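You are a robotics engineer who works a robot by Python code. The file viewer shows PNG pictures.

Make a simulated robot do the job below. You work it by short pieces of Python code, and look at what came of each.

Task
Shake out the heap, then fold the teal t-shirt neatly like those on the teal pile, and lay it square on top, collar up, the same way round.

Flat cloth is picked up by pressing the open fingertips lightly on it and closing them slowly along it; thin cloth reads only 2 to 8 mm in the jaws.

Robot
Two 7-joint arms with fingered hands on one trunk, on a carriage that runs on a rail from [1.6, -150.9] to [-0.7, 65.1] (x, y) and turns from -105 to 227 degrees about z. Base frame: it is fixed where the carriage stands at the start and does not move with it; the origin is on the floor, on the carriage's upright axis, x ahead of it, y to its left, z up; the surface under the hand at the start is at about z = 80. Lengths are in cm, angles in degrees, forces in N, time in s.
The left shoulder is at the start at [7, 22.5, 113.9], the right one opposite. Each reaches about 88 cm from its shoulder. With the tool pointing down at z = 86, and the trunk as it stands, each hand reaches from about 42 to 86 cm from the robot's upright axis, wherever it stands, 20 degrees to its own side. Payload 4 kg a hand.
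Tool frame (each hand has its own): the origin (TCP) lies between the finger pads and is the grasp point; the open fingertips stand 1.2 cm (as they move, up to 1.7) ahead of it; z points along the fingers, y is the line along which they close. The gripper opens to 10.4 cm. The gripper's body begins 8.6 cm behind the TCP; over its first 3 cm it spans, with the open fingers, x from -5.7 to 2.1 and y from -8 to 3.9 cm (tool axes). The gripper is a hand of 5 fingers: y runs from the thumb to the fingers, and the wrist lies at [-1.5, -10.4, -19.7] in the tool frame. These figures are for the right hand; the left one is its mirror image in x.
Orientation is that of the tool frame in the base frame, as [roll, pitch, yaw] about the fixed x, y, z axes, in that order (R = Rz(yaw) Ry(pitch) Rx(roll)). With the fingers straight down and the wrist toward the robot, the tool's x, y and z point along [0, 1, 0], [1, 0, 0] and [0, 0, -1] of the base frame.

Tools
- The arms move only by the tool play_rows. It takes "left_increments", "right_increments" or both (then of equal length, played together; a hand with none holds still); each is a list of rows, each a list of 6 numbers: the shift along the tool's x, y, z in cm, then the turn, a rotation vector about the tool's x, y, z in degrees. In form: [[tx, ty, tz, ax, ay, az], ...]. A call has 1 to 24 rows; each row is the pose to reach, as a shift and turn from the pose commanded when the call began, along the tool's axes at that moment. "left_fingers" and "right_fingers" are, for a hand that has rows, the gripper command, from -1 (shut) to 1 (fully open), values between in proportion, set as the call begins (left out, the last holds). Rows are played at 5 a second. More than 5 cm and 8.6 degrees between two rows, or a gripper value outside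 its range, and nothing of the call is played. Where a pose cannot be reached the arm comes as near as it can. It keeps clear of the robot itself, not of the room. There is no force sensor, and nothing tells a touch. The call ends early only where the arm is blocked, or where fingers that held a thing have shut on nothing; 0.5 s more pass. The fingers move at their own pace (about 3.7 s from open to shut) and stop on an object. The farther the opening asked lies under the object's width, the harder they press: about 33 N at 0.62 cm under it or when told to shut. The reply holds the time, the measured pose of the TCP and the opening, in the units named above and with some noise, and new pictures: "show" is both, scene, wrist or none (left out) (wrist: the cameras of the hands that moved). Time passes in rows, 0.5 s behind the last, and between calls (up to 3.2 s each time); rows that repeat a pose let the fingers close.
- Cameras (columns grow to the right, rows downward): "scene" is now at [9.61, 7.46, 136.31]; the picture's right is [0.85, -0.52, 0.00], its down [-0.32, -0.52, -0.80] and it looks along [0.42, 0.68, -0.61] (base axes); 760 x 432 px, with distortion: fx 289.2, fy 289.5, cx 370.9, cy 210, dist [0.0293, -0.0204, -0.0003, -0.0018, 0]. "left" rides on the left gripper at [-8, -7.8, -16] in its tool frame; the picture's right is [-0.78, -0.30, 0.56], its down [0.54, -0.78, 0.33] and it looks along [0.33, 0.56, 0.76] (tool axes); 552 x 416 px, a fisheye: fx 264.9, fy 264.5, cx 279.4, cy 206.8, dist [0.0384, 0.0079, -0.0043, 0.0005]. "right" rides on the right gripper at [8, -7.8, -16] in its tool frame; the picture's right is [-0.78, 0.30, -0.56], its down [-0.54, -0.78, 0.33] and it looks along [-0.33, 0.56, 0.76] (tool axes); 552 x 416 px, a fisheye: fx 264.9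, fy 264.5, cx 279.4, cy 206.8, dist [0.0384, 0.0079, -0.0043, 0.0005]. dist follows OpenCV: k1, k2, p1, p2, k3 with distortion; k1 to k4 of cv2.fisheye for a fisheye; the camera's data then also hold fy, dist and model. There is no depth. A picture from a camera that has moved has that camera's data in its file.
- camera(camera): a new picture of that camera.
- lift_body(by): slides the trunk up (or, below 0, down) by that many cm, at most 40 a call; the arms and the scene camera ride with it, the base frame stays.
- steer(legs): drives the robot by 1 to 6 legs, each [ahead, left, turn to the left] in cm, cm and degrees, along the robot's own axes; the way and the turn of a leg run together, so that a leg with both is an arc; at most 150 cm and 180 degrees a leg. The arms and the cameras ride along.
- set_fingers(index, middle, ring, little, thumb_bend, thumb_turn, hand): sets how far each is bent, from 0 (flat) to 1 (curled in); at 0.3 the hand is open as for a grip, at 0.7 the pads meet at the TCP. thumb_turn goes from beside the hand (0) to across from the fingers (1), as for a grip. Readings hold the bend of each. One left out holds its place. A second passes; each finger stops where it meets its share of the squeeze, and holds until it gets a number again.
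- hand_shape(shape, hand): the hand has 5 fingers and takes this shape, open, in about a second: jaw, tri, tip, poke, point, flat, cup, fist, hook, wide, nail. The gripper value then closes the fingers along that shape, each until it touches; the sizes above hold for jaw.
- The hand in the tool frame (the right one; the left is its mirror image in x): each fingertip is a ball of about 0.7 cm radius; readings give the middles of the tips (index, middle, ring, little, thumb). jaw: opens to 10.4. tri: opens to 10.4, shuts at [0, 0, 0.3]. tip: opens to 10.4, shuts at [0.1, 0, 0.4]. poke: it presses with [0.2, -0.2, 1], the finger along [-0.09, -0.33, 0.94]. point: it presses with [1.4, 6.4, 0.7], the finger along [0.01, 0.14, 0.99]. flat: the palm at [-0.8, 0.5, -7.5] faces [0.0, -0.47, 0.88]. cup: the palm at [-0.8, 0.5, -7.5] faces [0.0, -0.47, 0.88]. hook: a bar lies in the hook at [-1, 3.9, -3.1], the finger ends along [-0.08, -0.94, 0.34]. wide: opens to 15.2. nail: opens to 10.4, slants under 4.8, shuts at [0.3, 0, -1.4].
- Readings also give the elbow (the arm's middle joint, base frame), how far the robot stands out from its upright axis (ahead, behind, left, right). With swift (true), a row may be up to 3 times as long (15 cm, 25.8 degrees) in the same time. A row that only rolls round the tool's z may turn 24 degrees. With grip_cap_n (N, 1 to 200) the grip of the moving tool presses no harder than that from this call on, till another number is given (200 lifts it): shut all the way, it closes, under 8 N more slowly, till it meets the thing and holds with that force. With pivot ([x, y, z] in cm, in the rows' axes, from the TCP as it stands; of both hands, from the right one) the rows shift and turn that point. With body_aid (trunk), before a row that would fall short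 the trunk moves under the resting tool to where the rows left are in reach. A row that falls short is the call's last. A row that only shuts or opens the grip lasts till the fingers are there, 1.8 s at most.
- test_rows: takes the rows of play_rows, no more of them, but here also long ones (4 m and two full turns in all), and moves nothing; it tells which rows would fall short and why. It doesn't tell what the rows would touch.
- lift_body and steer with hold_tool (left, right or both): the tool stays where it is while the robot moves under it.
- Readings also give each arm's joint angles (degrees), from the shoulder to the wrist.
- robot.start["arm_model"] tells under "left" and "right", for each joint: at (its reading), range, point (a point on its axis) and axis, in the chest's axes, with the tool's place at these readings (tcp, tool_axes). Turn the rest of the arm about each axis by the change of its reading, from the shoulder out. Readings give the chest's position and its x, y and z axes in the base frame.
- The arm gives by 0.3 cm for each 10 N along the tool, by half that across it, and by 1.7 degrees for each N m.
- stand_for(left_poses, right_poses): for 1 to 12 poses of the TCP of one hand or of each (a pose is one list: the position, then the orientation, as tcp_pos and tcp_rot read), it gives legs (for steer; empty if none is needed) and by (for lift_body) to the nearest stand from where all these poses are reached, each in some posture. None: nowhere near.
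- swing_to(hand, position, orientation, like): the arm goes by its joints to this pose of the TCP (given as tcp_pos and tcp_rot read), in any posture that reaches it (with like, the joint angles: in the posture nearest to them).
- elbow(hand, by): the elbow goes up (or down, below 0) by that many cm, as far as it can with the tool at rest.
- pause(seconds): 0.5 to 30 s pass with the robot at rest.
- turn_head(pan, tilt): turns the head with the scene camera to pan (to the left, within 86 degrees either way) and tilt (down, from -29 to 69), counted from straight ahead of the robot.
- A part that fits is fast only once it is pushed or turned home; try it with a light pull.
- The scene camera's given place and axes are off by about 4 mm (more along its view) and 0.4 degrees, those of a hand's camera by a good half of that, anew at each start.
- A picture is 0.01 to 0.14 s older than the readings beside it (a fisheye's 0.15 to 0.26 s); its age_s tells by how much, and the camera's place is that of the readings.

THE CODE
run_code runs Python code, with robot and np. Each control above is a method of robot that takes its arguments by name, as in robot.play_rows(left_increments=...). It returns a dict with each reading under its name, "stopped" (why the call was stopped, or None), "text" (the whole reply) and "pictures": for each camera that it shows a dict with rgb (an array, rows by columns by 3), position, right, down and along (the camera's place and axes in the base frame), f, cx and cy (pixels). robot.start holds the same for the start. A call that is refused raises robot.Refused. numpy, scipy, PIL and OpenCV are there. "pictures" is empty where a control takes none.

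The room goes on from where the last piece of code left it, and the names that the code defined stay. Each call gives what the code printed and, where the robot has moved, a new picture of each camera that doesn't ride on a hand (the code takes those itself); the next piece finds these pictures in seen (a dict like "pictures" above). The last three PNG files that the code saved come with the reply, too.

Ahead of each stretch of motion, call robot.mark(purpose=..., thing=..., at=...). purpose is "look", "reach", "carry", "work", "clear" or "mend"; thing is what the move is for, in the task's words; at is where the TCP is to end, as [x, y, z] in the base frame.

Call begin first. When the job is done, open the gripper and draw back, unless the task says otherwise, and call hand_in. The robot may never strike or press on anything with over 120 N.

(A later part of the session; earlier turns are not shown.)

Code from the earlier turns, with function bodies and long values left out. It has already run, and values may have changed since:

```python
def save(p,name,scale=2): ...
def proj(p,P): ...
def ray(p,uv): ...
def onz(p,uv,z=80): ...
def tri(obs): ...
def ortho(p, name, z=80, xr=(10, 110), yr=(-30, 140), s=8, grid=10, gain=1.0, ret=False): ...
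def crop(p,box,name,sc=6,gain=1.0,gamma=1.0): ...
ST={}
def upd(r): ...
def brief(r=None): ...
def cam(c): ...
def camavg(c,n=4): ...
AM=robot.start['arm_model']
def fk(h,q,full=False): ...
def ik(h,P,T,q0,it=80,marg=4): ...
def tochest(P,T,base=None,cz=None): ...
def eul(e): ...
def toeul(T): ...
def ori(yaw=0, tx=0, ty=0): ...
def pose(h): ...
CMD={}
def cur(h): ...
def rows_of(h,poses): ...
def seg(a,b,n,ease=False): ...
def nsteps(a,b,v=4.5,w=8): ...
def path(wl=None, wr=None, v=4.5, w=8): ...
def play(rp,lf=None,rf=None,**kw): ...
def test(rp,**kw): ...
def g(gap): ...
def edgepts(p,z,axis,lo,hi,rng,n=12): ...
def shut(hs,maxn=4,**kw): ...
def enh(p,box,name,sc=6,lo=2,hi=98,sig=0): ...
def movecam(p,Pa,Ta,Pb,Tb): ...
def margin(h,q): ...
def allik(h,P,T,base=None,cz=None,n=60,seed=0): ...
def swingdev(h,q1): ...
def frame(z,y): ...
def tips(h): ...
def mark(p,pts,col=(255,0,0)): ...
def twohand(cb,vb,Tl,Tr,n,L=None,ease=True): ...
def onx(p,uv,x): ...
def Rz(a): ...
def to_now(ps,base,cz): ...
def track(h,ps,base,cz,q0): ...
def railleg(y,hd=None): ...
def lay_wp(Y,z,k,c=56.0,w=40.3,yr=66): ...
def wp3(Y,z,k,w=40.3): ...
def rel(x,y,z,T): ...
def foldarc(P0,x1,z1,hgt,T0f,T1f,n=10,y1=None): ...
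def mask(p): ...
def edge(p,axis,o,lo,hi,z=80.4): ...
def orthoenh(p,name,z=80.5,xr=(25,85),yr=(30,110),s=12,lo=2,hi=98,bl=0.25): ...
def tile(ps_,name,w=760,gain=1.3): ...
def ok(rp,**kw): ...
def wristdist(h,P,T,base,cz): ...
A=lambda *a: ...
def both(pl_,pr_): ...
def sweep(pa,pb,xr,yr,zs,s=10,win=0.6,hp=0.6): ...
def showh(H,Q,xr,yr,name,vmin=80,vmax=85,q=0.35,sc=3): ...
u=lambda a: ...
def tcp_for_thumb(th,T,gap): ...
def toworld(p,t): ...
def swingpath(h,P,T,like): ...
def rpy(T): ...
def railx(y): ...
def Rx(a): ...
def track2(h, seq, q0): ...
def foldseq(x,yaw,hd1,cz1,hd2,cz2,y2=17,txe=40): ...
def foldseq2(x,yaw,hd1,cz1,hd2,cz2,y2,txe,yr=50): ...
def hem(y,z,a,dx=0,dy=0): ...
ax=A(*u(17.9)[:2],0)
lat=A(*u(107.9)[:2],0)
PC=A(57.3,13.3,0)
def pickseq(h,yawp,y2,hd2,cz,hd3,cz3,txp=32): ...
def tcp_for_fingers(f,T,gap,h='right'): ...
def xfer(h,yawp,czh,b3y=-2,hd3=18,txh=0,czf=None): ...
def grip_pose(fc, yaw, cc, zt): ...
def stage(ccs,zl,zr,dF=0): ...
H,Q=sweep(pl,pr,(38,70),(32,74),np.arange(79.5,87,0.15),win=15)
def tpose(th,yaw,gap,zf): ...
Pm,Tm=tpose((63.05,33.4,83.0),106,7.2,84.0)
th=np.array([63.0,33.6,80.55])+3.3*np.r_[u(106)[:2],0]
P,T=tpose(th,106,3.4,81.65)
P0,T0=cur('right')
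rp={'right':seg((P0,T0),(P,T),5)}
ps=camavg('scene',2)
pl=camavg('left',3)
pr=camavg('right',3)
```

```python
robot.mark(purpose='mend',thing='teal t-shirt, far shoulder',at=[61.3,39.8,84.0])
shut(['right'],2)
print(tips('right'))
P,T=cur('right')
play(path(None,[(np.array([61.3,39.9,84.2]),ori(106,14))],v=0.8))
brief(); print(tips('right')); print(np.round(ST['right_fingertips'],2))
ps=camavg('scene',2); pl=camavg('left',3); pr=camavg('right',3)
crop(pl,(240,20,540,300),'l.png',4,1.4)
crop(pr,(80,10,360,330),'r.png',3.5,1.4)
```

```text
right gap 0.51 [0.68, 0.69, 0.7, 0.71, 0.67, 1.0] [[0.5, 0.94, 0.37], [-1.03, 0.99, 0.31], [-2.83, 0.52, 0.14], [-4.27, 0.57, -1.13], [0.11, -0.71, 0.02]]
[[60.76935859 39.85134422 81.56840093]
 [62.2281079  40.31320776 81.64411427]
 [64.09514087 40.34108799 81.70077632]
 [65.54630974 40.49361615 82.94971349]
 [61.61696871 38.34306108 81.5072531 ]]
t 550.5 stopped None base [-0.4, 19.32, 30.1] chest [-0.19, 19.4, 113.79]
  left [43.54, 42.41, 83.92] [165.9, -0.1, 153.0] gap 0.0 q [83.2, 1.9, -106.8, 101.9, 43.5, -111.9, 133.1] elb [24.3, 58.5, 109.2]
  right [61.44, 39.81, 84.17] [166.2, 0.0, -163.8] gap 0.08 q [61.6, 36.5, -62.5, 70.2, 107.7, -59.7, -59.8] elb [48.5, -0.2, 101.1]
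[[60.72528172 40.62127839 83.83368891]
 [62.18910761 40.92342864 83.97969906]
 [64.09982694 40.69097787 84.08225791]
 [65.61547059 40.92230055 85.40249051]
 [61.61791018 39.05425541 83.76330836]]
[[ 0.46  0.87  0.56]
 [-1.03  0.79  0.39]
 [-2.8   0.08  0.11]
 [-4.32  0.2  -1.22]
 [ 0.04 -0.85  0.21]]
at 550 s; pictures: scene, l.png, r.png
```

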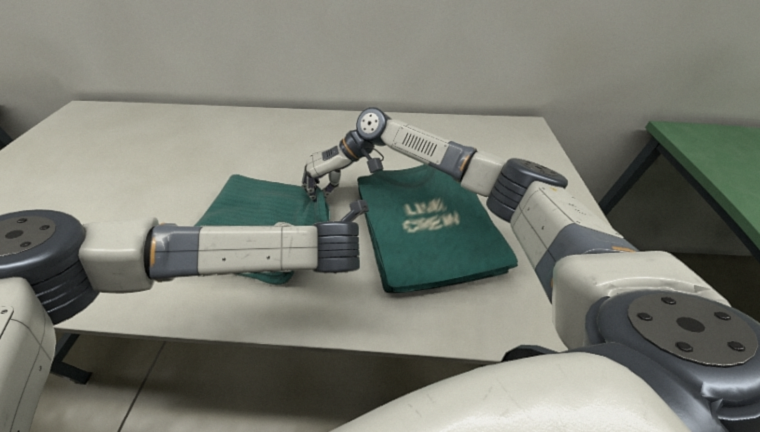

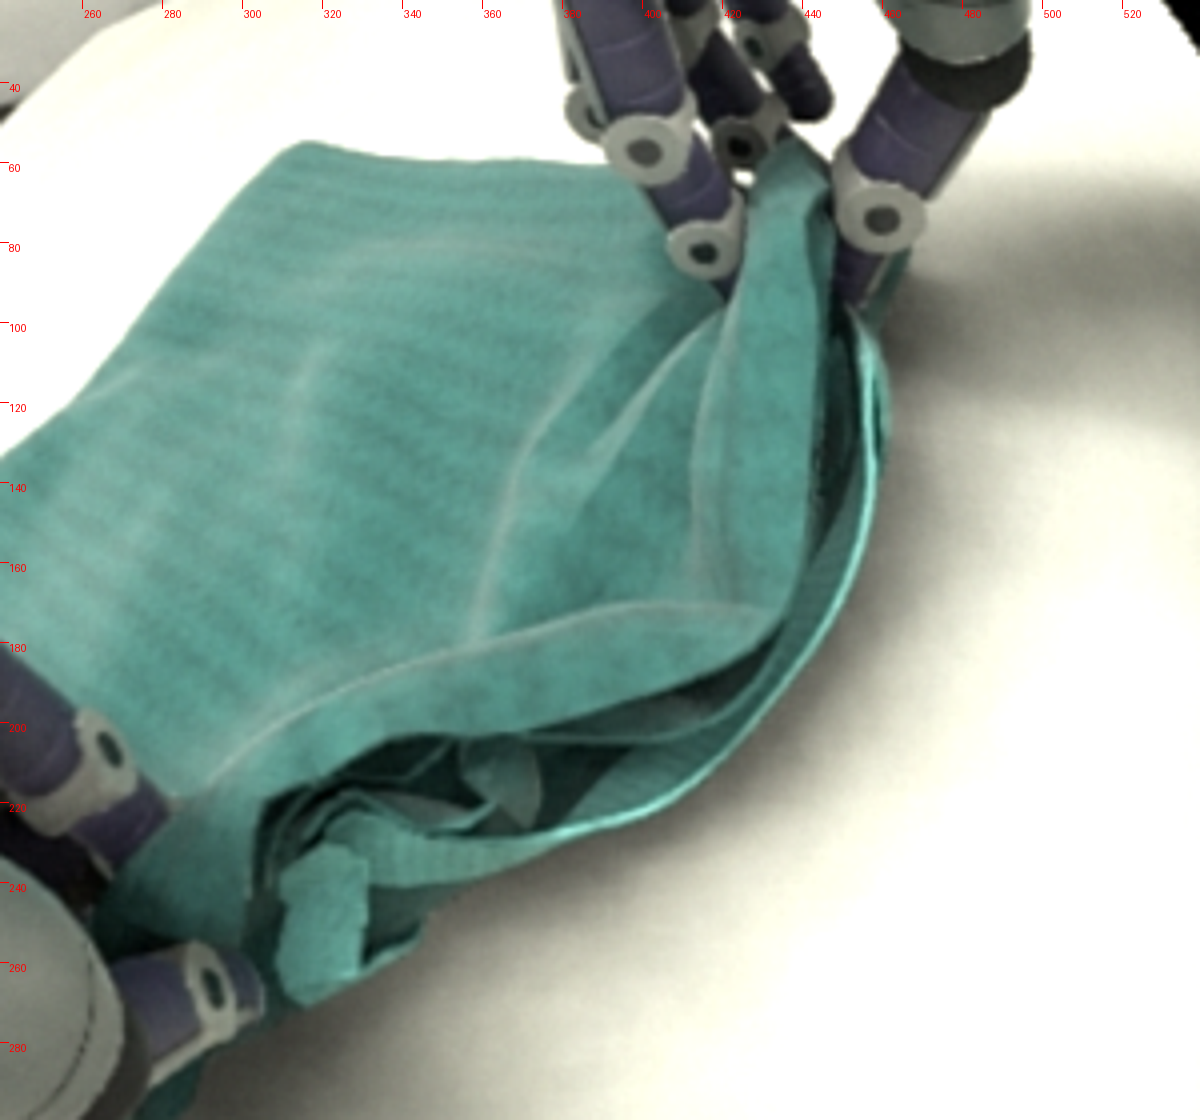

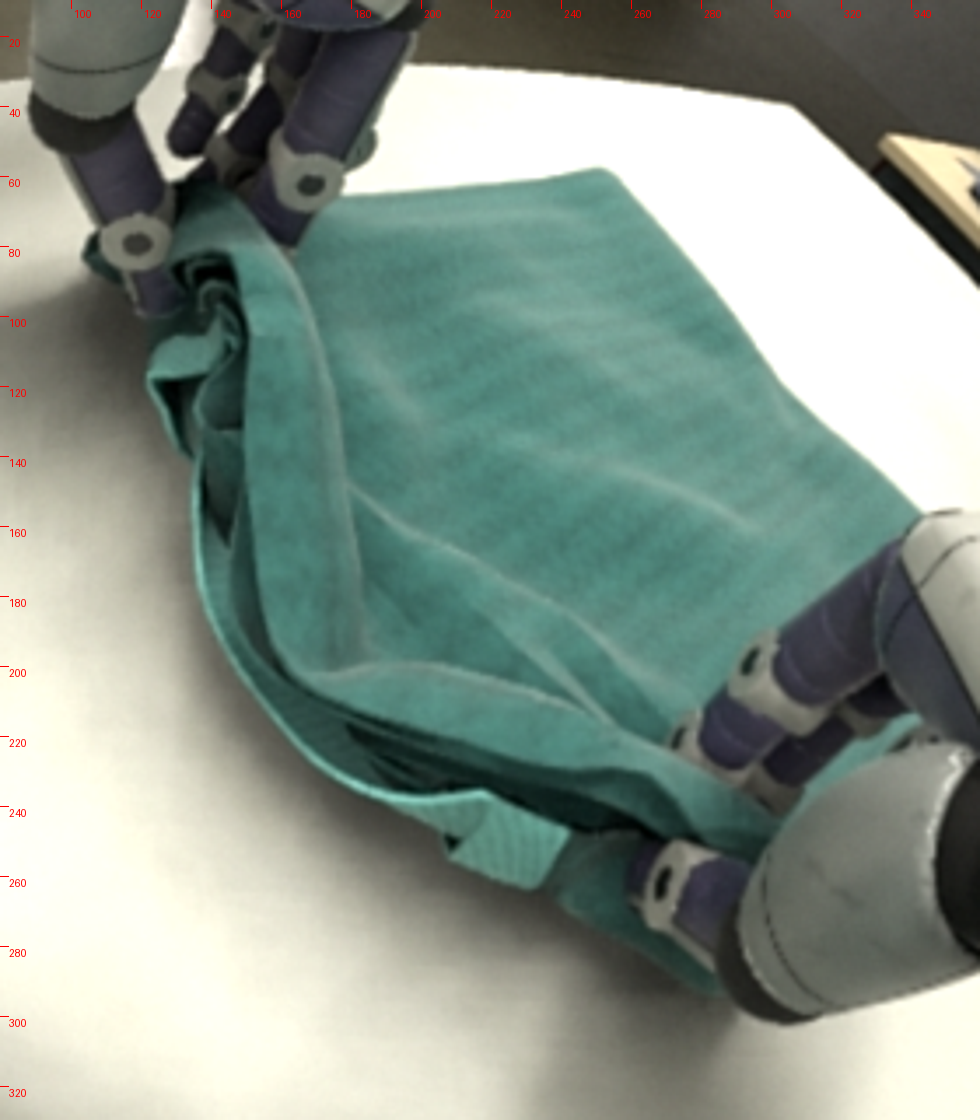

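```python
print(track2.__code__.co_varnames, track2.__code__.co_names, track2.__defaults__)
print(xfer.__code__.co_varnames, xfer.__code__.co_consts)
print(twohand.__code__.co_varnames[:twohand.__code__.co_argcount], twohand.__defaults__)
print(ST.keys())
am=robot.start['arm_model']
print({h:[j['range'] for j in am[h]['joints']] if 'joints' in am[h] else am[h].keys() for h in ['left','right']})
```

```text
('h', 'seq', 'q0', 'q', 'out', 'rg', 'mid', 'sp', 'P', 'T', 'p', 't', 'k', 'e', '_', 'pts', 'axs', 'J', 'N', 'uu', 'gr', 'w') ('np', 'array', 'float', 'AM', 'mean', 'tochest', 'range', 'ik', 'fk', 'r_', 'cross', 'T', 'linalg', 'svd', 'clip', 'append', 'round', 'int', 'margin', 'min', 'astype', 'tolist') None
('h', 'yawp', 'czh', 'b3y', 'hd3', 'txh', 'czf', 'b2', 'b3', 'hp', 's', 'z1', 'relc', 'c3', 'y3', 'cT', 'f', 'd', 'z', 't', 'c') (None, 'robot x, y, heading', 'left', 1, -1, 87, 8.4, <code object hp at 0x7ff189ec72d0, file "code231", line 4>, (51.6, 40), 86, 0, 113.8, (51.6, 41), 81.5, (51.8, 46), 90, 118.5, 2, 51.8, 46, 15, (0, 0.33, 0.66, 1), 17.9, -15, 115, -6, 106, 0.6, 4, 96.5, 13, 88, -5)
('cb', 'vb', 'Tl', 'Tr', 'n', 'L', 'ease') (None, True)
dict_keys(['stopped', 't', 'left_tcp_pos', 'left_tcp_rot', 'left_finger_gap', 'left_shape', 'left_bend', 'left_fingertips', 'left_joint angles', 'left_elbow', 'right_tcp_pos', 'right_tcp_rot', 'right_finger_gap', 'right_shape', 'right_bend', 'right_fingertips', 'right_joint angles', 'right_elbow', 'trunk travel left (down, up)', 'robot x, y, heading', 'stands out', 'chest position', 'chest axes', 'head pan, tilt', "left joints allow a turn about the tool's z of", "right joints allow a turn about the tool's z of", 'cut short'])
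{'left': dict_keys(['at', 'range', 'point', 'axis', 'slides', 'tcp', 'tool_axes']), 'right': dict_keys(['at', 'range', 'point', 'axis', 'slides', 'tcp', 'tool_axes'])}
at 550 s; pictures: none, as the robot has not moved
```

```python
print(AM['left']['range'] if isinstance(AM['left'],dict) else AM['left'])
print(AM['right']['range'])
def hp(h,M,th,tx,sp=9.1,toe=21,dz=0):
    s=1 if h=='left' else -1
    P=np.array(M,float)+s*sp*np.r_[np.cos(np.radians(th+90)),np.sin(np.radians(th+90)),0]
    P[2]-=s*dz/2
    # tilt about the line between the hands, then toe-in about the tool axis
    T=ori(th,tx)@Rz(s*toe) if False else ori(th-s*toe,tx)
    return P,T
def along(a,z,l=0): 
    p=np.array(PC,float)+a*ax+l*lat; p[2]=z; return p
print(PC,ax,lat)
def sim(b3y=-5,hd3=18,cz2=133.8,cz3=None,txs=(0,0,0,-5),verbose=True,zc=115.5):
    b0=tuple(ST['robot x, y, heading']); b3=(railx(b3y),b3y,hd3)
    res={}
    for h in ['left','right']:
        seq=[]
        seq.append((*hp(h,(52.5,41.1,84),82,14),b0,113.8))
        seq.append((*hp(h,(53,45,92),84,8),b0,113.8))
        seq.append((*hp(h,(53,45,zc-(cz2-113.8)),84,txs[0]),b0,113.8))
        seq.append((*hp(h,(53,45,zc),84,txs[0]),b0,cz2))
        rel=Rz(-b0[2])@(np.array([53,45,zc])-np.array([b0[0],b0[1],0]))
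        M3=Rz(hd3)@rel+np.array([b3[0],b3[1],0]); th3=84-b0[2]+hd3
        Mt=along(-15.5,zc-2)
        for f in [0,.2,.4,.6,.8,1]:
            seq.append((*hp(h,M3+(Mt-M3)*f,th3+(17.9-th3)*f,txs[0]+(txs[1]-txs[0])*f),b3,cz2))
        for a,z,tx in [(-11,109,txs[1]),(-5,104,txs[2]),(1,98,txs[2]),(6,93,txs[3]),(10.5,88.5,txs[3]),(18,88,txs[3])]:
            seq.append((*hp(h,along(a,z),17.9,tx),b3,cz2 if cz3 is None else cz3))
        res[h]=track2(h,seq,np.array(ST[h+'_joint angles']))
        if verbose:
            print(h,M3.round(1),th3)
            for o in res[h]: print('  ',o)
    return res
r=sim()
```

```text
[[-66.0, 170.0], [-23.0, 147.0], [-147.0, 147.0], [2.0, 144.0], [-164.0, 164.0], [-115.0, 115.0], [-172.0, 172.0]]
[[-66.0, 170.0], [-23.0, 147.0], [-147.0, 147.0], [2.0, 144.0], [-164.0, 164.0], [-115.0, 115.0], [-172.0, 172.0]]
[57.3 13.3  0. ] [0.9515944  0.30735662 0.        ] [-0.30735662  0.9515944   0.        ]
left [ 57.6   8.9 115.5] 71.9
   (0.0, 7, [87, 1, -111, 103, 47, -108, 135], [24, 58, 111], [35, 30, 101])
   (0.0, 13, [101, 8, -107, 106, 62, -101, 130], [22, 62, 120], [37, 35, 110])
   (0.0, 19, [107, 11, -106, 104, 73, -95, 124], [20, 63, 123], [38, 37, 115])
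   (0.0, 22, [110, 11, -108, 104, 75, -93, 125], [20, 62, 144], [38, 37, 135])
   (0.0, 23, [111, 10, -109, 104, 76, -92, 125], [29, 32, 145], [41, 5, 135])
   (0.0, 27, [111, 17, -110, 114, 70, -87, 119], [27, 36, 145], [38, 8, 135])
   (0.0, 22, [110, 25, -109, 121, 64, -84, 111], [25, 40, 144], [35, 11, 134])
   (0.0, 16, [107, 32, -107, 127, 59, -80, 101], [22, 43, 142], [32, 14, 134])
   (0.0, 12, [104, 39, -105, 131, 56, -75, 89], [19, 46, 140], [31, 17, 134])
   (0.0, 10, [100, 46, -102, 134, 56, -69, 76], [16, 48, 138], [29, 19, 133])
   (0.0, 19, [91, 44, -101, 124, 50, -65, 70], [17, 48, 134], [34, 21, 129])
   (0.0, 33, [83, 40, -99, 110, 47, -58, 63], [19, 46, 130], [39, 22, 124])
   (0.0, 49, [75, 34, -97, 93, 46, -50, 54], [21, 44, 126], [45, 24, 118])
   (0.0, 47, [71, 25, -95, 71, 57, -46, 38], [24, 40, 123], [52, 26, 114])
   (0.0, 37, [66, 15, -90, 48, 64, -40, 22], [27, 34, 120], [56, 27, 109])
   (5.3, 9, [67, -2, -86, 12, 85, -33, -9], [30, 25, 121], [60, 29, 108])
right [ 57.6   8.9 115.5] 71.9
   (0.0, 57, [60, 37, -61, 72, 105, -58, -56], [48, -1, 101], [66, 26, 101])
   (0.0, 47, [73, 29, -63, 66, 101, -67, -48], [50, 5, 106], [67, 32, 110])
   (0.0, 40, [80, 27, -67, 64, 98, -74, -42], [50, 7, 109], [66, 34, 115])
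   (0.0, 40, [80, 27, -67, 64, 98, -74, -42], [50, 7, 129], [66, 34, 135])
   (0.0, 40, [80, 27, -67, 64, 98, -74, -42], [47, -28, 129], [68, -4, 135])
   (0.0, 47, [78, 36, -69, 83, 91, -68, -21], [46, -33, 128], [63, -6, 135])
   (0.0, 45, [77, 42, -71, 98, 82, -64, 0], [45, -37, 129], [57, -7, 134])
   (0.0, 31, [77, 47, -73, 112, 71, -65, 23], [44, -39, 129], [51, -8, 134])
   (0.0, 19, [77, 49, -75, 124, 60, -71, 45], [43, -40, 129], [44, -8, 134])
   (0.0, 9, [79, 47, -79, 134, 53, -81, 66], [44, -39, 129], [38, -8, 133])
   (0.0, 19, [74, 46, -82, 125, 47, -74, 61], [44, -38, 127], [42, -6, 129])
   (0.0, 33, [70, 41, -84, 111, 45, -65, 55], [44, -36, 125], [48, -5, 124])
   (0.0, 50, [66, 35, -84, 93, 44, -55, 47], [44, -33, 122], [54, -3, 118])
   (0.0, 48, [65, 25, -84, 71, 53, -50, 34], [45, -28, 121], [60, 0, 114])
   (0.0, 38, [63, 15, -82, 49, 59, -43, 19], [44, -22, 119], [64, 1, 109])
   (4.8, 9, [66, -2, -80, 12, 80, -34, -10], [42, -12, 120], [69, 2, 108])
at 550 s; pictures: none, as the robot has not moved
```

```python
for cz in [113.8,120,125]:
    print('=== cz',cz)
    r=sim(cz2=cz,verbose=False)
    for h in r:
        print(h)
        for o in r[h]: print('  ',o)
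```

```text
=== cz 113.8
left
   (0.0, 7, [87, 1, -111, 103, 47, -108, 135], [24, 58, 111], [35, 30, 101])
   (0.0, 13, [101, 8, -107, 106, 62, -101, 130], [22, 62, 120], [37, 35, 110])
   (0.0, 13, [129, 11, -99, 92, 93, -101, 107], [15, 60, 135], [38, 37, 135])
   (0.0, 17, [132, 11, -103, 92, 96, -98, 107], [14, 59, 136], [38, 37, 135])
   (0.0, 18, [133, 10, -105, 92, 97, -96, 107], [22, 30, 137], [41, 5, 135])
   (0.0, 23, [134, 18, -102, 102, 94, -92, 100], [20, 34, 136], [38, 8, 135])
   (0.0, 26, [132, 26, -99, 110, 92, -88, 92], [18, 38, 135], [35, 11, 134])
   (0.0, 28, [130, 33, -96, 115, 90, -85, 83], [16, 42, 133], [32, 14, 134])
   (0.0, 24, [126, 39, -92, 120, 90, -82, 72], [15, 44, 130], [31, 17, 134])
   (0.0, 21, [123, 44, -88, 122, 91, -79, 60], [13, 46, 128], [29, 19, 133])
   (0.0, 25, [115, 43, -91, 119, 83, -75, 58], [15, 47, 125], [34, 21, 129])
   (0.0, 33, [107, 41, -93, 110, 76, -69, 53], [18, 46, 121], [39, 22, 124])
   (0.0, 44, [98, 37, -93, 99, 70, -63, 47], [21, 45, 117], [45, 24, 118])
   (0.0, 52, [91, 30, -92, 82, 73, -62, 37], [24, 42, 114], [52, 26, 114])
   (0.0, 46, [85, 24, -90, 68, 72, -57, 28], [26, 40, 111], [56, 27, 109])
   (0.0, 30, [84, 8, -84, 33, 79, -56, 5], [31, 32, 110], [63, 29, 109])
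right
   (0.0, 57, [60, 37, -61, 72, 105, -58, -56], [48, -1, 101], [66, 26, 101])
   (0.0, 47, [73, 29, -63, 66, 101, -67, -48], [50, 5, 106], [67, 32, 110])
   (0.0, 24, [101, 19, -65, 48, 104, -90, -40], [49, 11, 121], [66, 34, 135])
   (0.0, 25, [101, 19, -67, 48, 105, -90, -41], [49, 11, 121], [66, 34, 135])
   (0.0, 25, [102, 20, -68, 48, 106, -89, -41], [47, -24, 121], [68, -4, 135])
   (0.0, 32, [101, 30, -70, 70, 104, -82, -20], [47, -30, 120], [63, -6, 135])
   (0.0, 36, [102, 38, -72, 87, 100, -78, 0], [46, -34, 120], [57, -7, 134])
   (0.0, 37, [106, 43, -75, 101, 95, -77, 20], [44, -37, 121], [51, -8, 134])
   (0.0, 31, [110, 45, -78, 113, 91, -79, 40], [43, -39, 123], [44, -8, 134])
   (0.0, 21, [116, 45, -81, 122, 89, -84, 60], [42, -39, 125], [38, -8, 133])
   (0.0, 24, [111, 44, -85, 119, 82, -78, 57], [43, -38, 123], [42, -6, 129])
   (0.0, 33, [103, 42, -89, 111, 74, -72, 52], [45, -36, 120], [48, -5, 124])
   (0.0, 44, [95, 38, -90, 100, 69, -65, 46], [46, -34, 116], [54, -3, 118])
   (0.0, 52, [90, 30, -90, 83, 72, -63, 36], [47, -30, 114], [60, 0, 114])
   (0.0, 47, [84, 24, -88, 69, 71, -58, 28], [48, -26, 111], [64, 1, 109])
   (0.0, 31, [83, 9, -82, 34, 78, -56, 5], [47, -17, 110], [71, 4, 109])
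=== cz 120
left
   (0.0, 7, [87, 1, -111, 103, 47, -108, 135], [24, 58, 111], [35, 30, 101])
   (0.0, 13, [101, 8, -107, 106, 62, -101, 130], [22, 62, 120], [37, 35, 110])
   (0.0, 16, [123, 12, -101, 98, 88, -99, 113], [16, 61, 132], [38, 37, 129])
   (0.0, 19, [126, 11, -104, 98, 91, -95, 113], [16, 60, 139], [38, 37, 135])
   (0.0, 21, [128, 11, -106, 98, 92, -93, 113], [24, 31, 140], [41, 5, 135])
   (0.0, 25, [128, 18, -105, 108, 88, -89, 107], [22, 35, 140], [38, 8, 135])
   (0.0, 28, [127, 26, -102, 115, 85, -86, 99], [20, 39, 138], [35, 11, 134])
   (0.0, 22, [124, 33, -99, 121, 82, -82, 89], [18, 42, 136], [32, 14, 134])
   (0.0, 18, [121, 40, -96, 126, 81, -78, 78], [16, 45, 134], [31, 17, 134])
   (0.0, 15, [117, 46, -93, 128, 82, -75, 66], [14, 47, 131], [29, 19, 133])
   (0.0, 21, [109, 44, -95, 123, 74, -71, 62], [16, 47, 128], [34, 21, 129])
   (0.0, 31, [100, 41, -95, 113, 67, -65, 57], [18, 47, 124], [39, 22, 124])
   (0.0, 44, [91, 37, -95, 99, 62, -59, 50], [21, 45, 120], [45, 24, 118])
   (0.0, 52, [85, 29, -93, 81, 67, -57, 38], [24, 42, 117], [52, 26, 114])
   (0.0, 45, [79, 22, -91, 65, 68, -52, 28], [26, 39, 114], [56, 27, 109])
   (0.0, 24, [78, 4, -83, 26, 79, -50, 1], [31, 30, 113], [63, 29, 109])
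right
   (0.0, 57, [60, 37, -61, 72, 105, -58, -56], [48, -1, 101], [66, 26, 101])
   (0.0, 47, [73, 29, -63, 66, 101, -67, -48], [50, 5, 106], [67, 32, 110])
   (0.0, 29, [94, 23, -66, 56, 102, -85, -39], [50, 9, 117], [66, 34, 129])
   (0.0, 30, [94, 23, -67, 56, 103, -85, -39], [50, 9, 123], [66, 34, 135])
   (0.0, 30, [95, 23, -68, 56, 104, -84, -40], [48, -26, 123], [68, -4, 135])
   (0.0, 37, [94, 33, -70, 77, 100, -78, -19], [47, -31, 123], [63, -6, 135])
   (0.0, 41, [95, 40, -72, 93, 94, -74, 1], [46, -35, 123], [57, -7, 134])
   (0.0, 37, [98, 45, -75, 107, 88, -73, 22], [45, -38, 124], [51, -8, 134])
   (0.0, 25, [101, 47, -78, 119, 82, -77, 43], [44, -39, 125], [44, -8, 134])
   (0.0, 15, [107, 46, -81, 129, 79, -82, 64], [43, -39, 128], [38, -8, 133])
   (0.0, 20, [101, 45, -86, 123, 72, -76, 60], [44, -38, 125], [42, -6, 129])
   (0.0, 31, [94, 42, -89, 113, 65, -69, 54], [45, -37, 122], [48, -5, 124])
   (0.0, 44, [87, 38, -90, 100, 61, -62, 48], [46, -34, 118], [54, -3, 118])
   (0.0, 52, [82, 30, -89, 82, 65, -59, 37], [47, -29, 116], [60, 0, 114])
   (0.0, 46, [77, 23, -87, 66, 66, -54, 27], [47, -26, 113], [64, 1, 109])
   (0.0, 25, [78, 5, -80, 27, 76, -51, 1], [46, -15, 113], [71, 4, 109])
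=== cz 125
left
   (0.0, 7, [87, 1, -111, 103, 47, -108, 135], [24, 58, 111], [35, 30, 101])
   (0.0, 13, [101, 8, -107, 106, 62, -101, 130], [22, 62, 120], [37, 35, 110])
   (0.0, 18, [118, 12, -102, 101, 83, -97, 118], [18, 62, 129], [38, 37, 124])
   (0.0, 21, [121, 11, -106, 101, 86, -94, 118], [17, 61, 142], [38, 37, 135])
   (0.0, 22, [122, 11, -107, 101, 87, -92, 118], [26, 32, 142], [41, 5, 135])
   (0.0, 27, [123, 18, -107, 111, 82, -88, 112], [24, 36, 142], [38, 8, 135])
   (0.0, 25, [121, 26, -105, 119, 78, -84, 104], [22, 39, 141], [35, 11, 134])
   (0.0, 19, [119, 33, -103, 125, 75, -80, 94], [19, 43, 139], [32, 14, 134])
   (0.0, 15, [116, 40, -100, 129, 73, -76, 83], [17, 46, 137], [31, 17, 134])
   (0.0, 12, [112, 46, -96, 132, 73, -72, 70], [15, 48, 134], [29, 19, 133])
   (0.0, 19, [103, 45, -98, 125, 65, -68, 66], [17, 48, 131], [34, 21, 129])
   (0.0, 31, [94, 41, -97, 113, 60, -63, 59], [19, 47, 127], [39, 22, 124])
   (0.0, 45, [85, 36, -96, 98, 56, -56, 52], [21, 45, 122], [45, 24, 118])
   (0.0, 51, [80, 28, -94, 79, 63, -53, 39], [24, 42, 120], [52, 26, 114])
   (0.0, 43, [74, 20, -91, 61, 66, -48, 27], [26, 38, 116], [56, 27, 109])
   (0.1, 4, [75, -5, -86, 7, 90, -44, -13], [32, 24, 117], [63, 29, 109])
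right
   (0.0, 57, [60, 37, -61, 72, 105, -58, -56], [48, -1, 101], [66, 26, 101])
   (0.0, 47, [73, 29, -63, 66, 101, -67, -48], [50, 5, 106], [67, 32, 110])
   (0.0, 33, [89, 25, -66, 60, 101, -81, -40], [51, 8, 114], [66, 34, 124])
   (0.0, 34, [89, 25, -67, 60, 101, -81, -40], [51, 8, 125], [66, 34, 135])
   (0.0, 34, [89, 25, -67, 60, 102, -80, -40], [48, -27, 125], [68, -4, 135])
   (0.0, 41, [88, 34, -69, 80, 97, -74, -19], [47, -32, 125], [63, -6, 135])
   (0.0, 44, [89, 41, -72, 96, 90, -70, 1], [46, -36, 125], [57, -7, 134])
   (0.0, 34, [90, 46, -74, 110, 82, -70, 23], [45, -39, 126], [51, -8, 134])
   (0.0, 22, [93, 48, -77, 122, 75, -75, 44], [44, -40, 127], [44, -8, 134])
   (0.0, 12, [98, 47, -81, 132, 70, -82, 66], [44, -39, 129], [38, -8, 133])
   (0.0, 18, [92, 46, -85, 125, 63, -75, 62], [45, -38, 126], [42, -6, 129])
   (0.0, 30, [86, 43, -88, 113, 58, -68, 55], [45, -37, 123], [48, -5, 124])
   (0.0, 45, [79, 37, -88, 99, 54, -60, 49], [46, -34, 120], [54, -3, 118])
   (0.0, 51, [76, 29, -88, 79, 60, -56, 36], [47, -29, 118], [60, 0, 114])
   (0.0, 44, [72, 21, -86, 61, 63, -50, 26], [46, -25, 115], [64, 1, 109])
   (0.0, 8, [74, -3, -75, 10, 78, -45, -11], [44, -11, 116], [71, 4, 109])
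at 550 s; pictures: none, as the robot has not moved
```

```python
robot.mark(purpose='carry',thing='folded teal t-shirt',at=[53,45,92])
wl=[hp('left',(52.9,44.5,92),83,8,sp=9.2,toe=21,dz=0.3)]; wr=[hp('right',(52.9,44.5,92),83,8,sp=9.2,toe=22,dz=0.3)]
rp=path(wl,wr,v=1.6); print(ok(rp))
play(rp)
brief(); print(np.round(ST['left_fingertips'],2)[[0,1,4]],np.round(ST['right_fingertips'],2)[[0,1,4]])
ps=camavg('scene',2); pl=camavg('left',3); pr=camavg('right',3)
crop(pl,(180,0,552,340),'l.png',3,1.3)
crop(pr,(0,0,400,340),'r.png',3,1.3)
crop(ps,(170,100,420,310),'s.png',4.5,1.4)
```

```text
(True, 'every row is in reach')
t 552.1 stopped None base [-0.4, 19.32, 30.1] chest [-0.19, 19.39, 113.81]
  left [43.93, 45.64, 91.83] [171.9, 0.0, 151.9] gap 0.0 q [96.4, 9.6, -103.1, 106.7, 57.4, -105.2, 127.4] elb [22.0, 62.4, 117.2]
  right [62.14, 43.3, 92.14] [172.2, -0.1, -164.8] gap 0.07 q [73.6, 31.0, -65.7, 67.1, 102.9, -66.5, -48.1] elb [50.3, 4.1, 106.1]
[[-0.66  0.68  0.53]
 [ 1.22  0.4   0.49]
 [-0.24 -1.22  0.31]] [[ 0.46  0.87  0.56]
 [-1.03  0.79  0.39]
 [ 0.04 -0.85  0.21]]
at 552 s; pictures: scene, l.png, r.png, s.png
```

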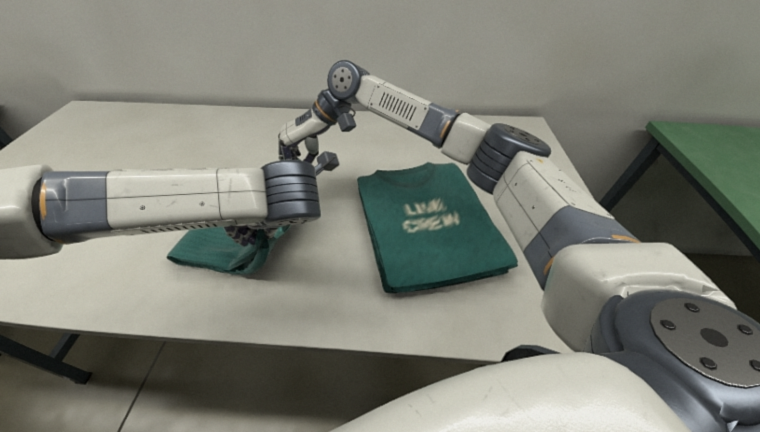

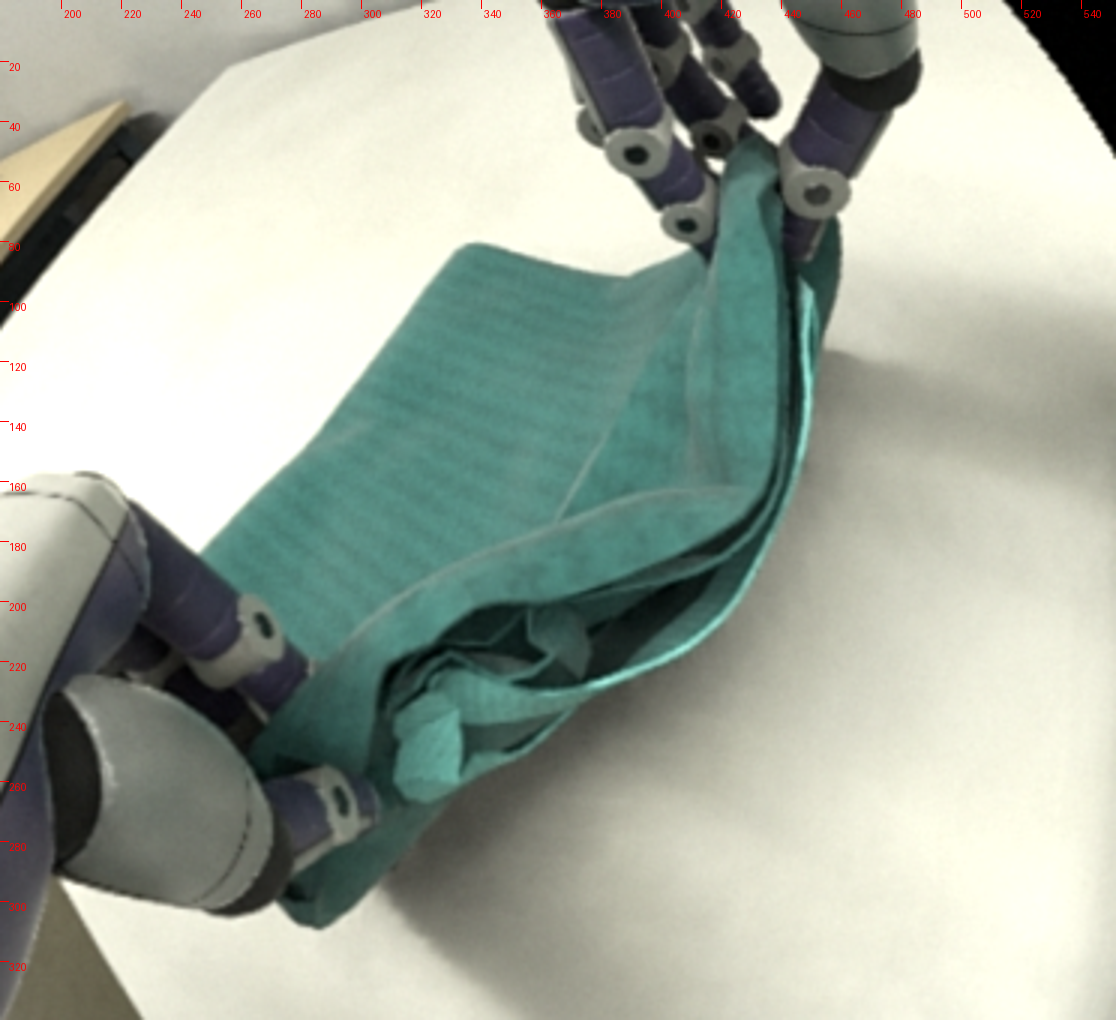

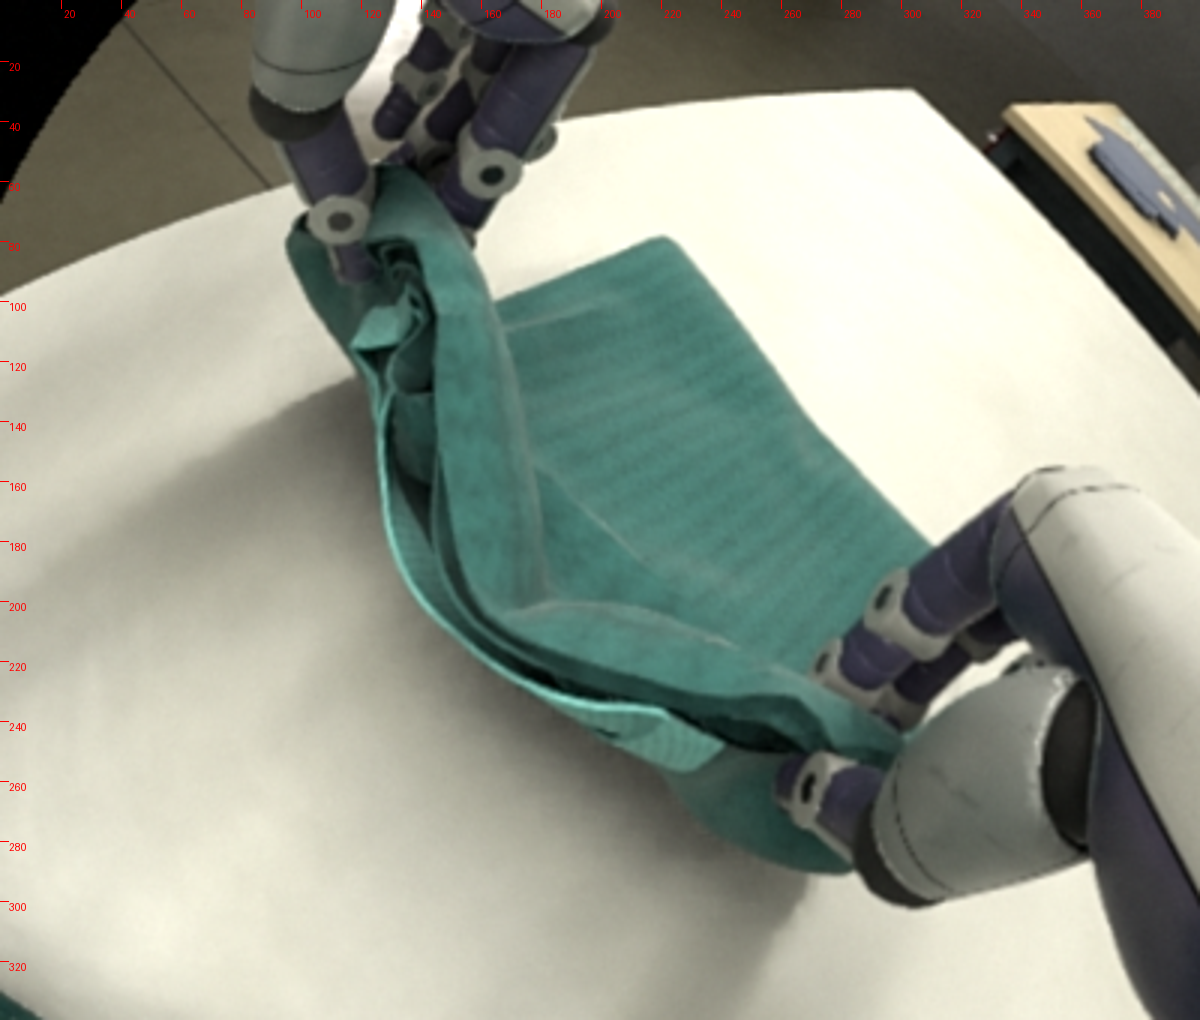

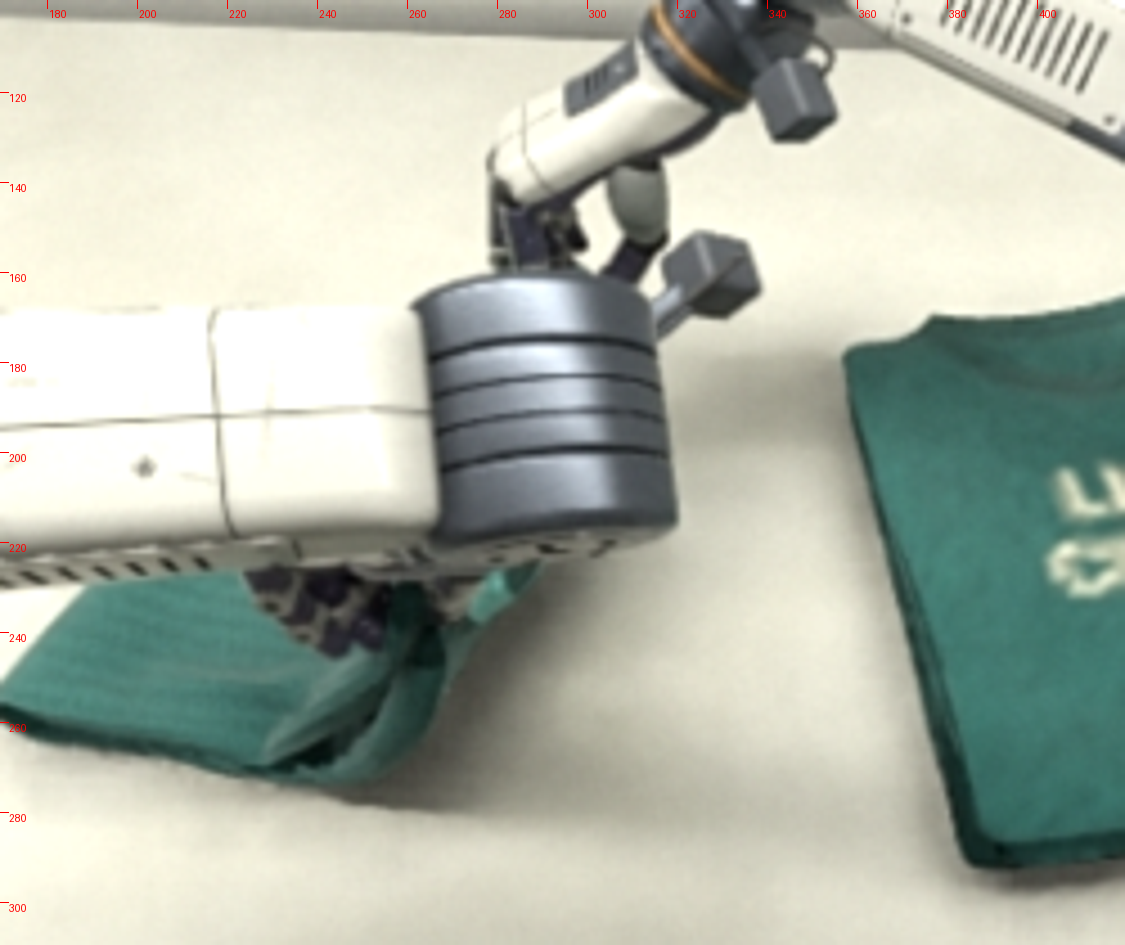

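```python
robot.mark(purpose='carry',thing='folded teal t-shirt',at=[53,46,115.5])
def both(Ms,**kw):
    wl=[hp('left',M,th,tx,**kw) for M,th,tx in Ms]; wr=[hp('right',M,th,tx,**kw) for M,th,tx in Ms]
    return wl,wr
wl,wr=both([((53,47,101),83.5,4),((53,47,109),84,1)],sp=9.45,toe=21,dz=0.5)
rp=path(wl,wr,v=2.6)
wl2,wr2=both([((53,46.7,111),84,0.5),((53,46.4,112.8),84,0.3),((53,46.2,114.2),84,0),((53,46.05,115.1),84,0),((53,46,115.5),84,0)],sp=9.5,toe=21,dz=0.5)
rp['left']+=wl2; rp['right']+=wr2
print(ok(rp),len(rp['left']))
play(rp)
brief(); print(np.round(ST['left_fingertips'],2)[[0,1,4]],np.round(ST['right_fingertips'],2)[[0,1,4]])
ps=camavg('scene',2); pl=camavg('left',2); pr=camavg('right',2)
crop(pl,(180,0,552,340),'l.png',3,1.3)
crop(pr,(0,0,400,340),'r.png',3,1.3)
crop(ps,(130,20,430,300),'s.png',3.8,1.4)
```

```text
(True, 'every row is in reach') 13
t 556.0 stopped None base [-0.4, 19.32, 30.1] chest [-0.19, 19.4, 113.8]
  left [43.67, 47.04, 115.22] [180.0, 0.2, 153.0] gap 0.0 q [129.1, 13.4, -99.7, 94.0, 92.6, -100.1, 107.1] elb [14.4, 60.7, 134.7]
  right [62.59, 44.94, 115.72] [-179.8, 0.1, -165.1] gap 0.0 q [101.4, 16.6, -64.9, 43.6, 103.2, -90.9, -42.0] elb [49.1, 12.6, 121.2]
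[[-0.66  0.68  0.53]
 [ 1.22  0.4   0.49]
 [-0.24 -1.22  0.31]] [[ 0.46  0.87  0.56]
 [-1.22  0.66  0.4 ]
 [ 0.04 -0.85  0.21]]
at 556 s; pictures: scene, l.png, r.png, s.png
```

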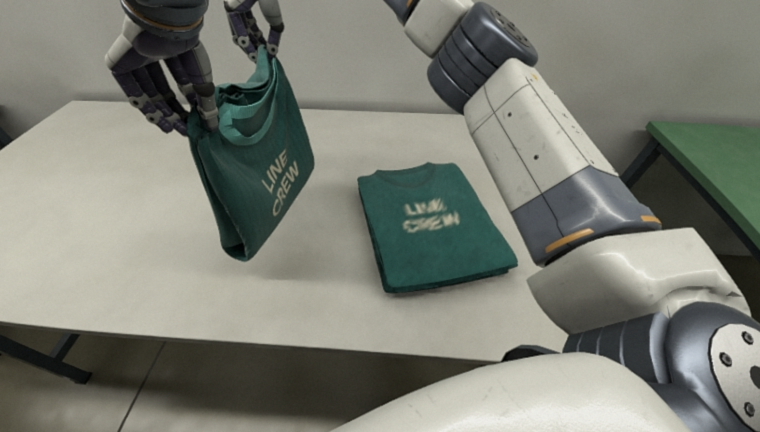

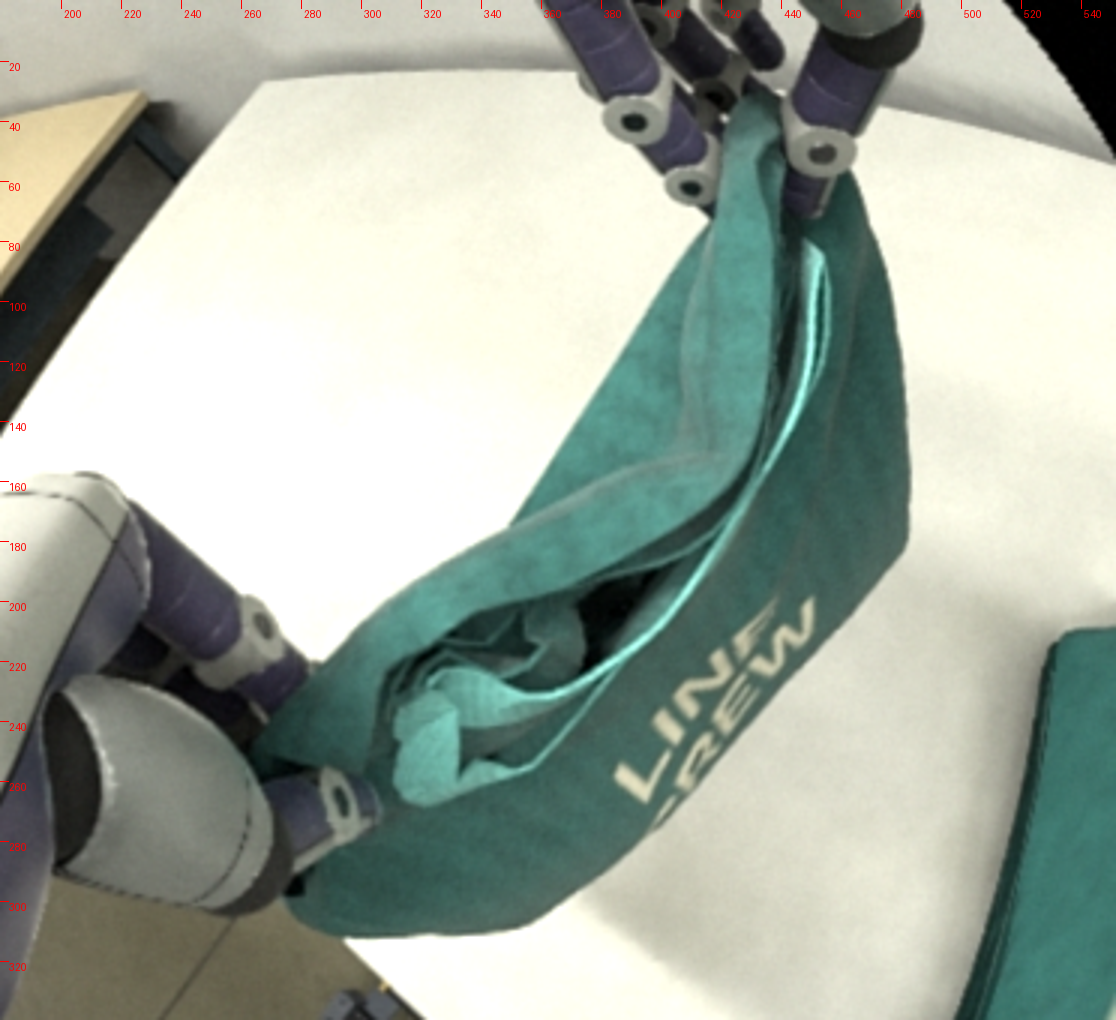

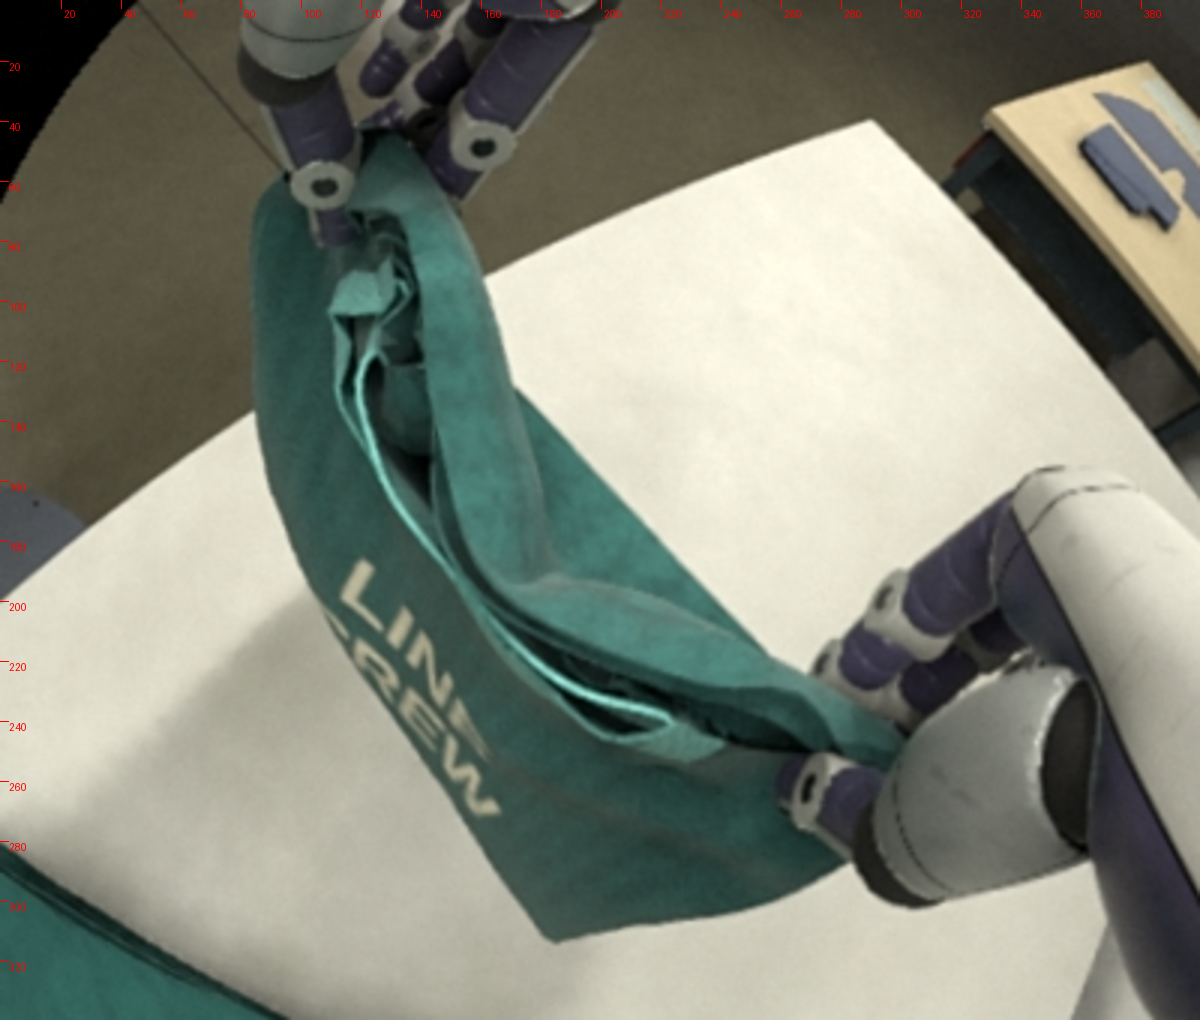

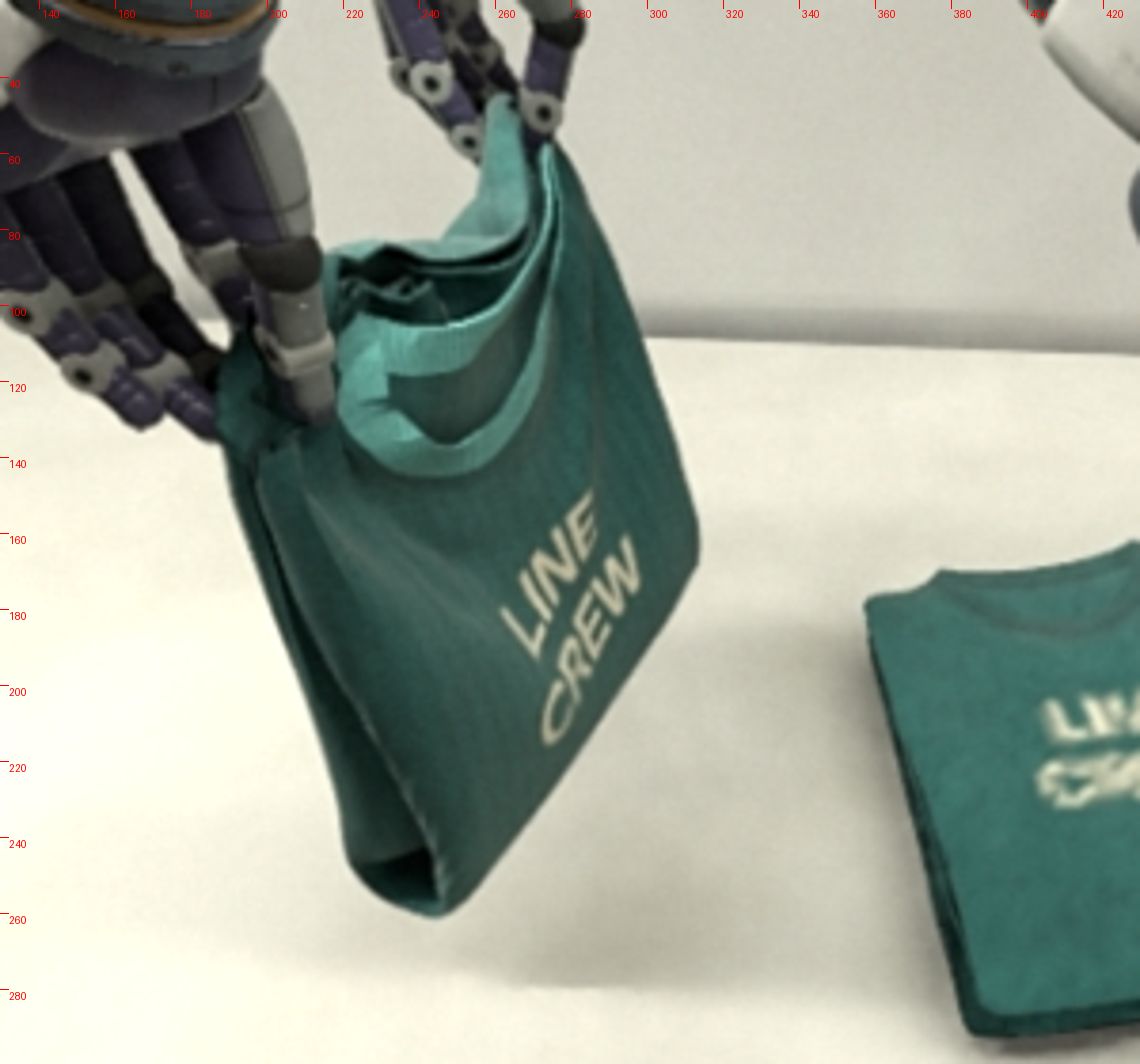

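```python
print('far corner',tri([(pl,(482,181)),(pr,(184,313))]),tri([(pl,(482,181)),(pr,(184,313)),(ps,(313,168))]))
def onplane(p,uv,P0,n):
    a=np.array(p['position'],float); b=onz(p,uv,80); d=b-a
    t=np.dot(np.array(P0)-a,n)/np.dot(d,n); return a+t*d
n=np.r_[u(84)[:2],0]
for off in [-2,0,2]:
    print(off,onplane(ps,(245,260.5),np.array([53,46,0])+off*n,n), onplane(ps,(313,168),np.array([53,46,0])+off*n,n))
print(railleg(-5,18), railx(-5))
```

```text
far corner (array([64.47741337, 40.45807157, 93.93719007]), array([0.23, 0.23])) (array([65.90923738, 41.17280757, 89.07025262]), array([0.85, 0.43, 0.44]))
-2 [36.36858004 45.73701612 92.98937331] [68.27839953 42.38315894 86.60428258]
0 [38.26708392 47.54849188 89.72683808] [72.67523182 43.93204981 82.84183686]
2 [40.16558781 49.35996764 86.46430285] [77.0720641  45.48094067 79.07939114]
[np.float64(-11.81), np.float64(-21.26), -12.1] 0.04643518518518519
at 556 s; pictures: none, as the robot has not moved
```

```python
robot.mark(purpose='carry',thing='folded teal t-shirt',at=[57.6,8.9,115.5])
r=robot.steer(legs=[[float(x) for x in railleg(-5,17.9)]]); upd(r); CMD.clear()
print(r['stopped'])
r=robot.turn_head(pan=0,tilt=50); upd(r)
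brief(); print(np.round(ST['left_fingertips'],2)[[0,1,4]],np.round(ST['right_fingertips'],2)[[0,1,4]])
ps=camavg('scene',2)
crop(ps,(0,0,760,432),'s.png',2,1.2)
```

```text
None
t 560.1 stopped None base [0.19, -4.87, 17.9] chest [0.04, -4.59, 113.8]
  left [48.71, 13.24, 115.22] [180.0, 0.2, 140.9] gap 0.0 q [129.1, 13.4, -99.7, 94.0, 92.6, -100.1, 107.1] elb [22.9, 32.7, 134.7]
  right [66.77, 7.21, 115.71] [-179.8, 0.1, -177.2] gap 0.0 q [101.4, 16.6, -64.9, 43.6, 103.2, -90.9, -42.0] elb [46.8, -21.6, 121.2]
[[-0.66  0.68  0.53]
 [ 1.24  0.31  0.38]
 [-0.24 -1.22  0.31]] [[ 0.6   0.77  0.54]
 [-1.43  0.6   0.31]
 [ 0.   -0.94  0.28]]
at 560 s; pictures: scene, s.png
```

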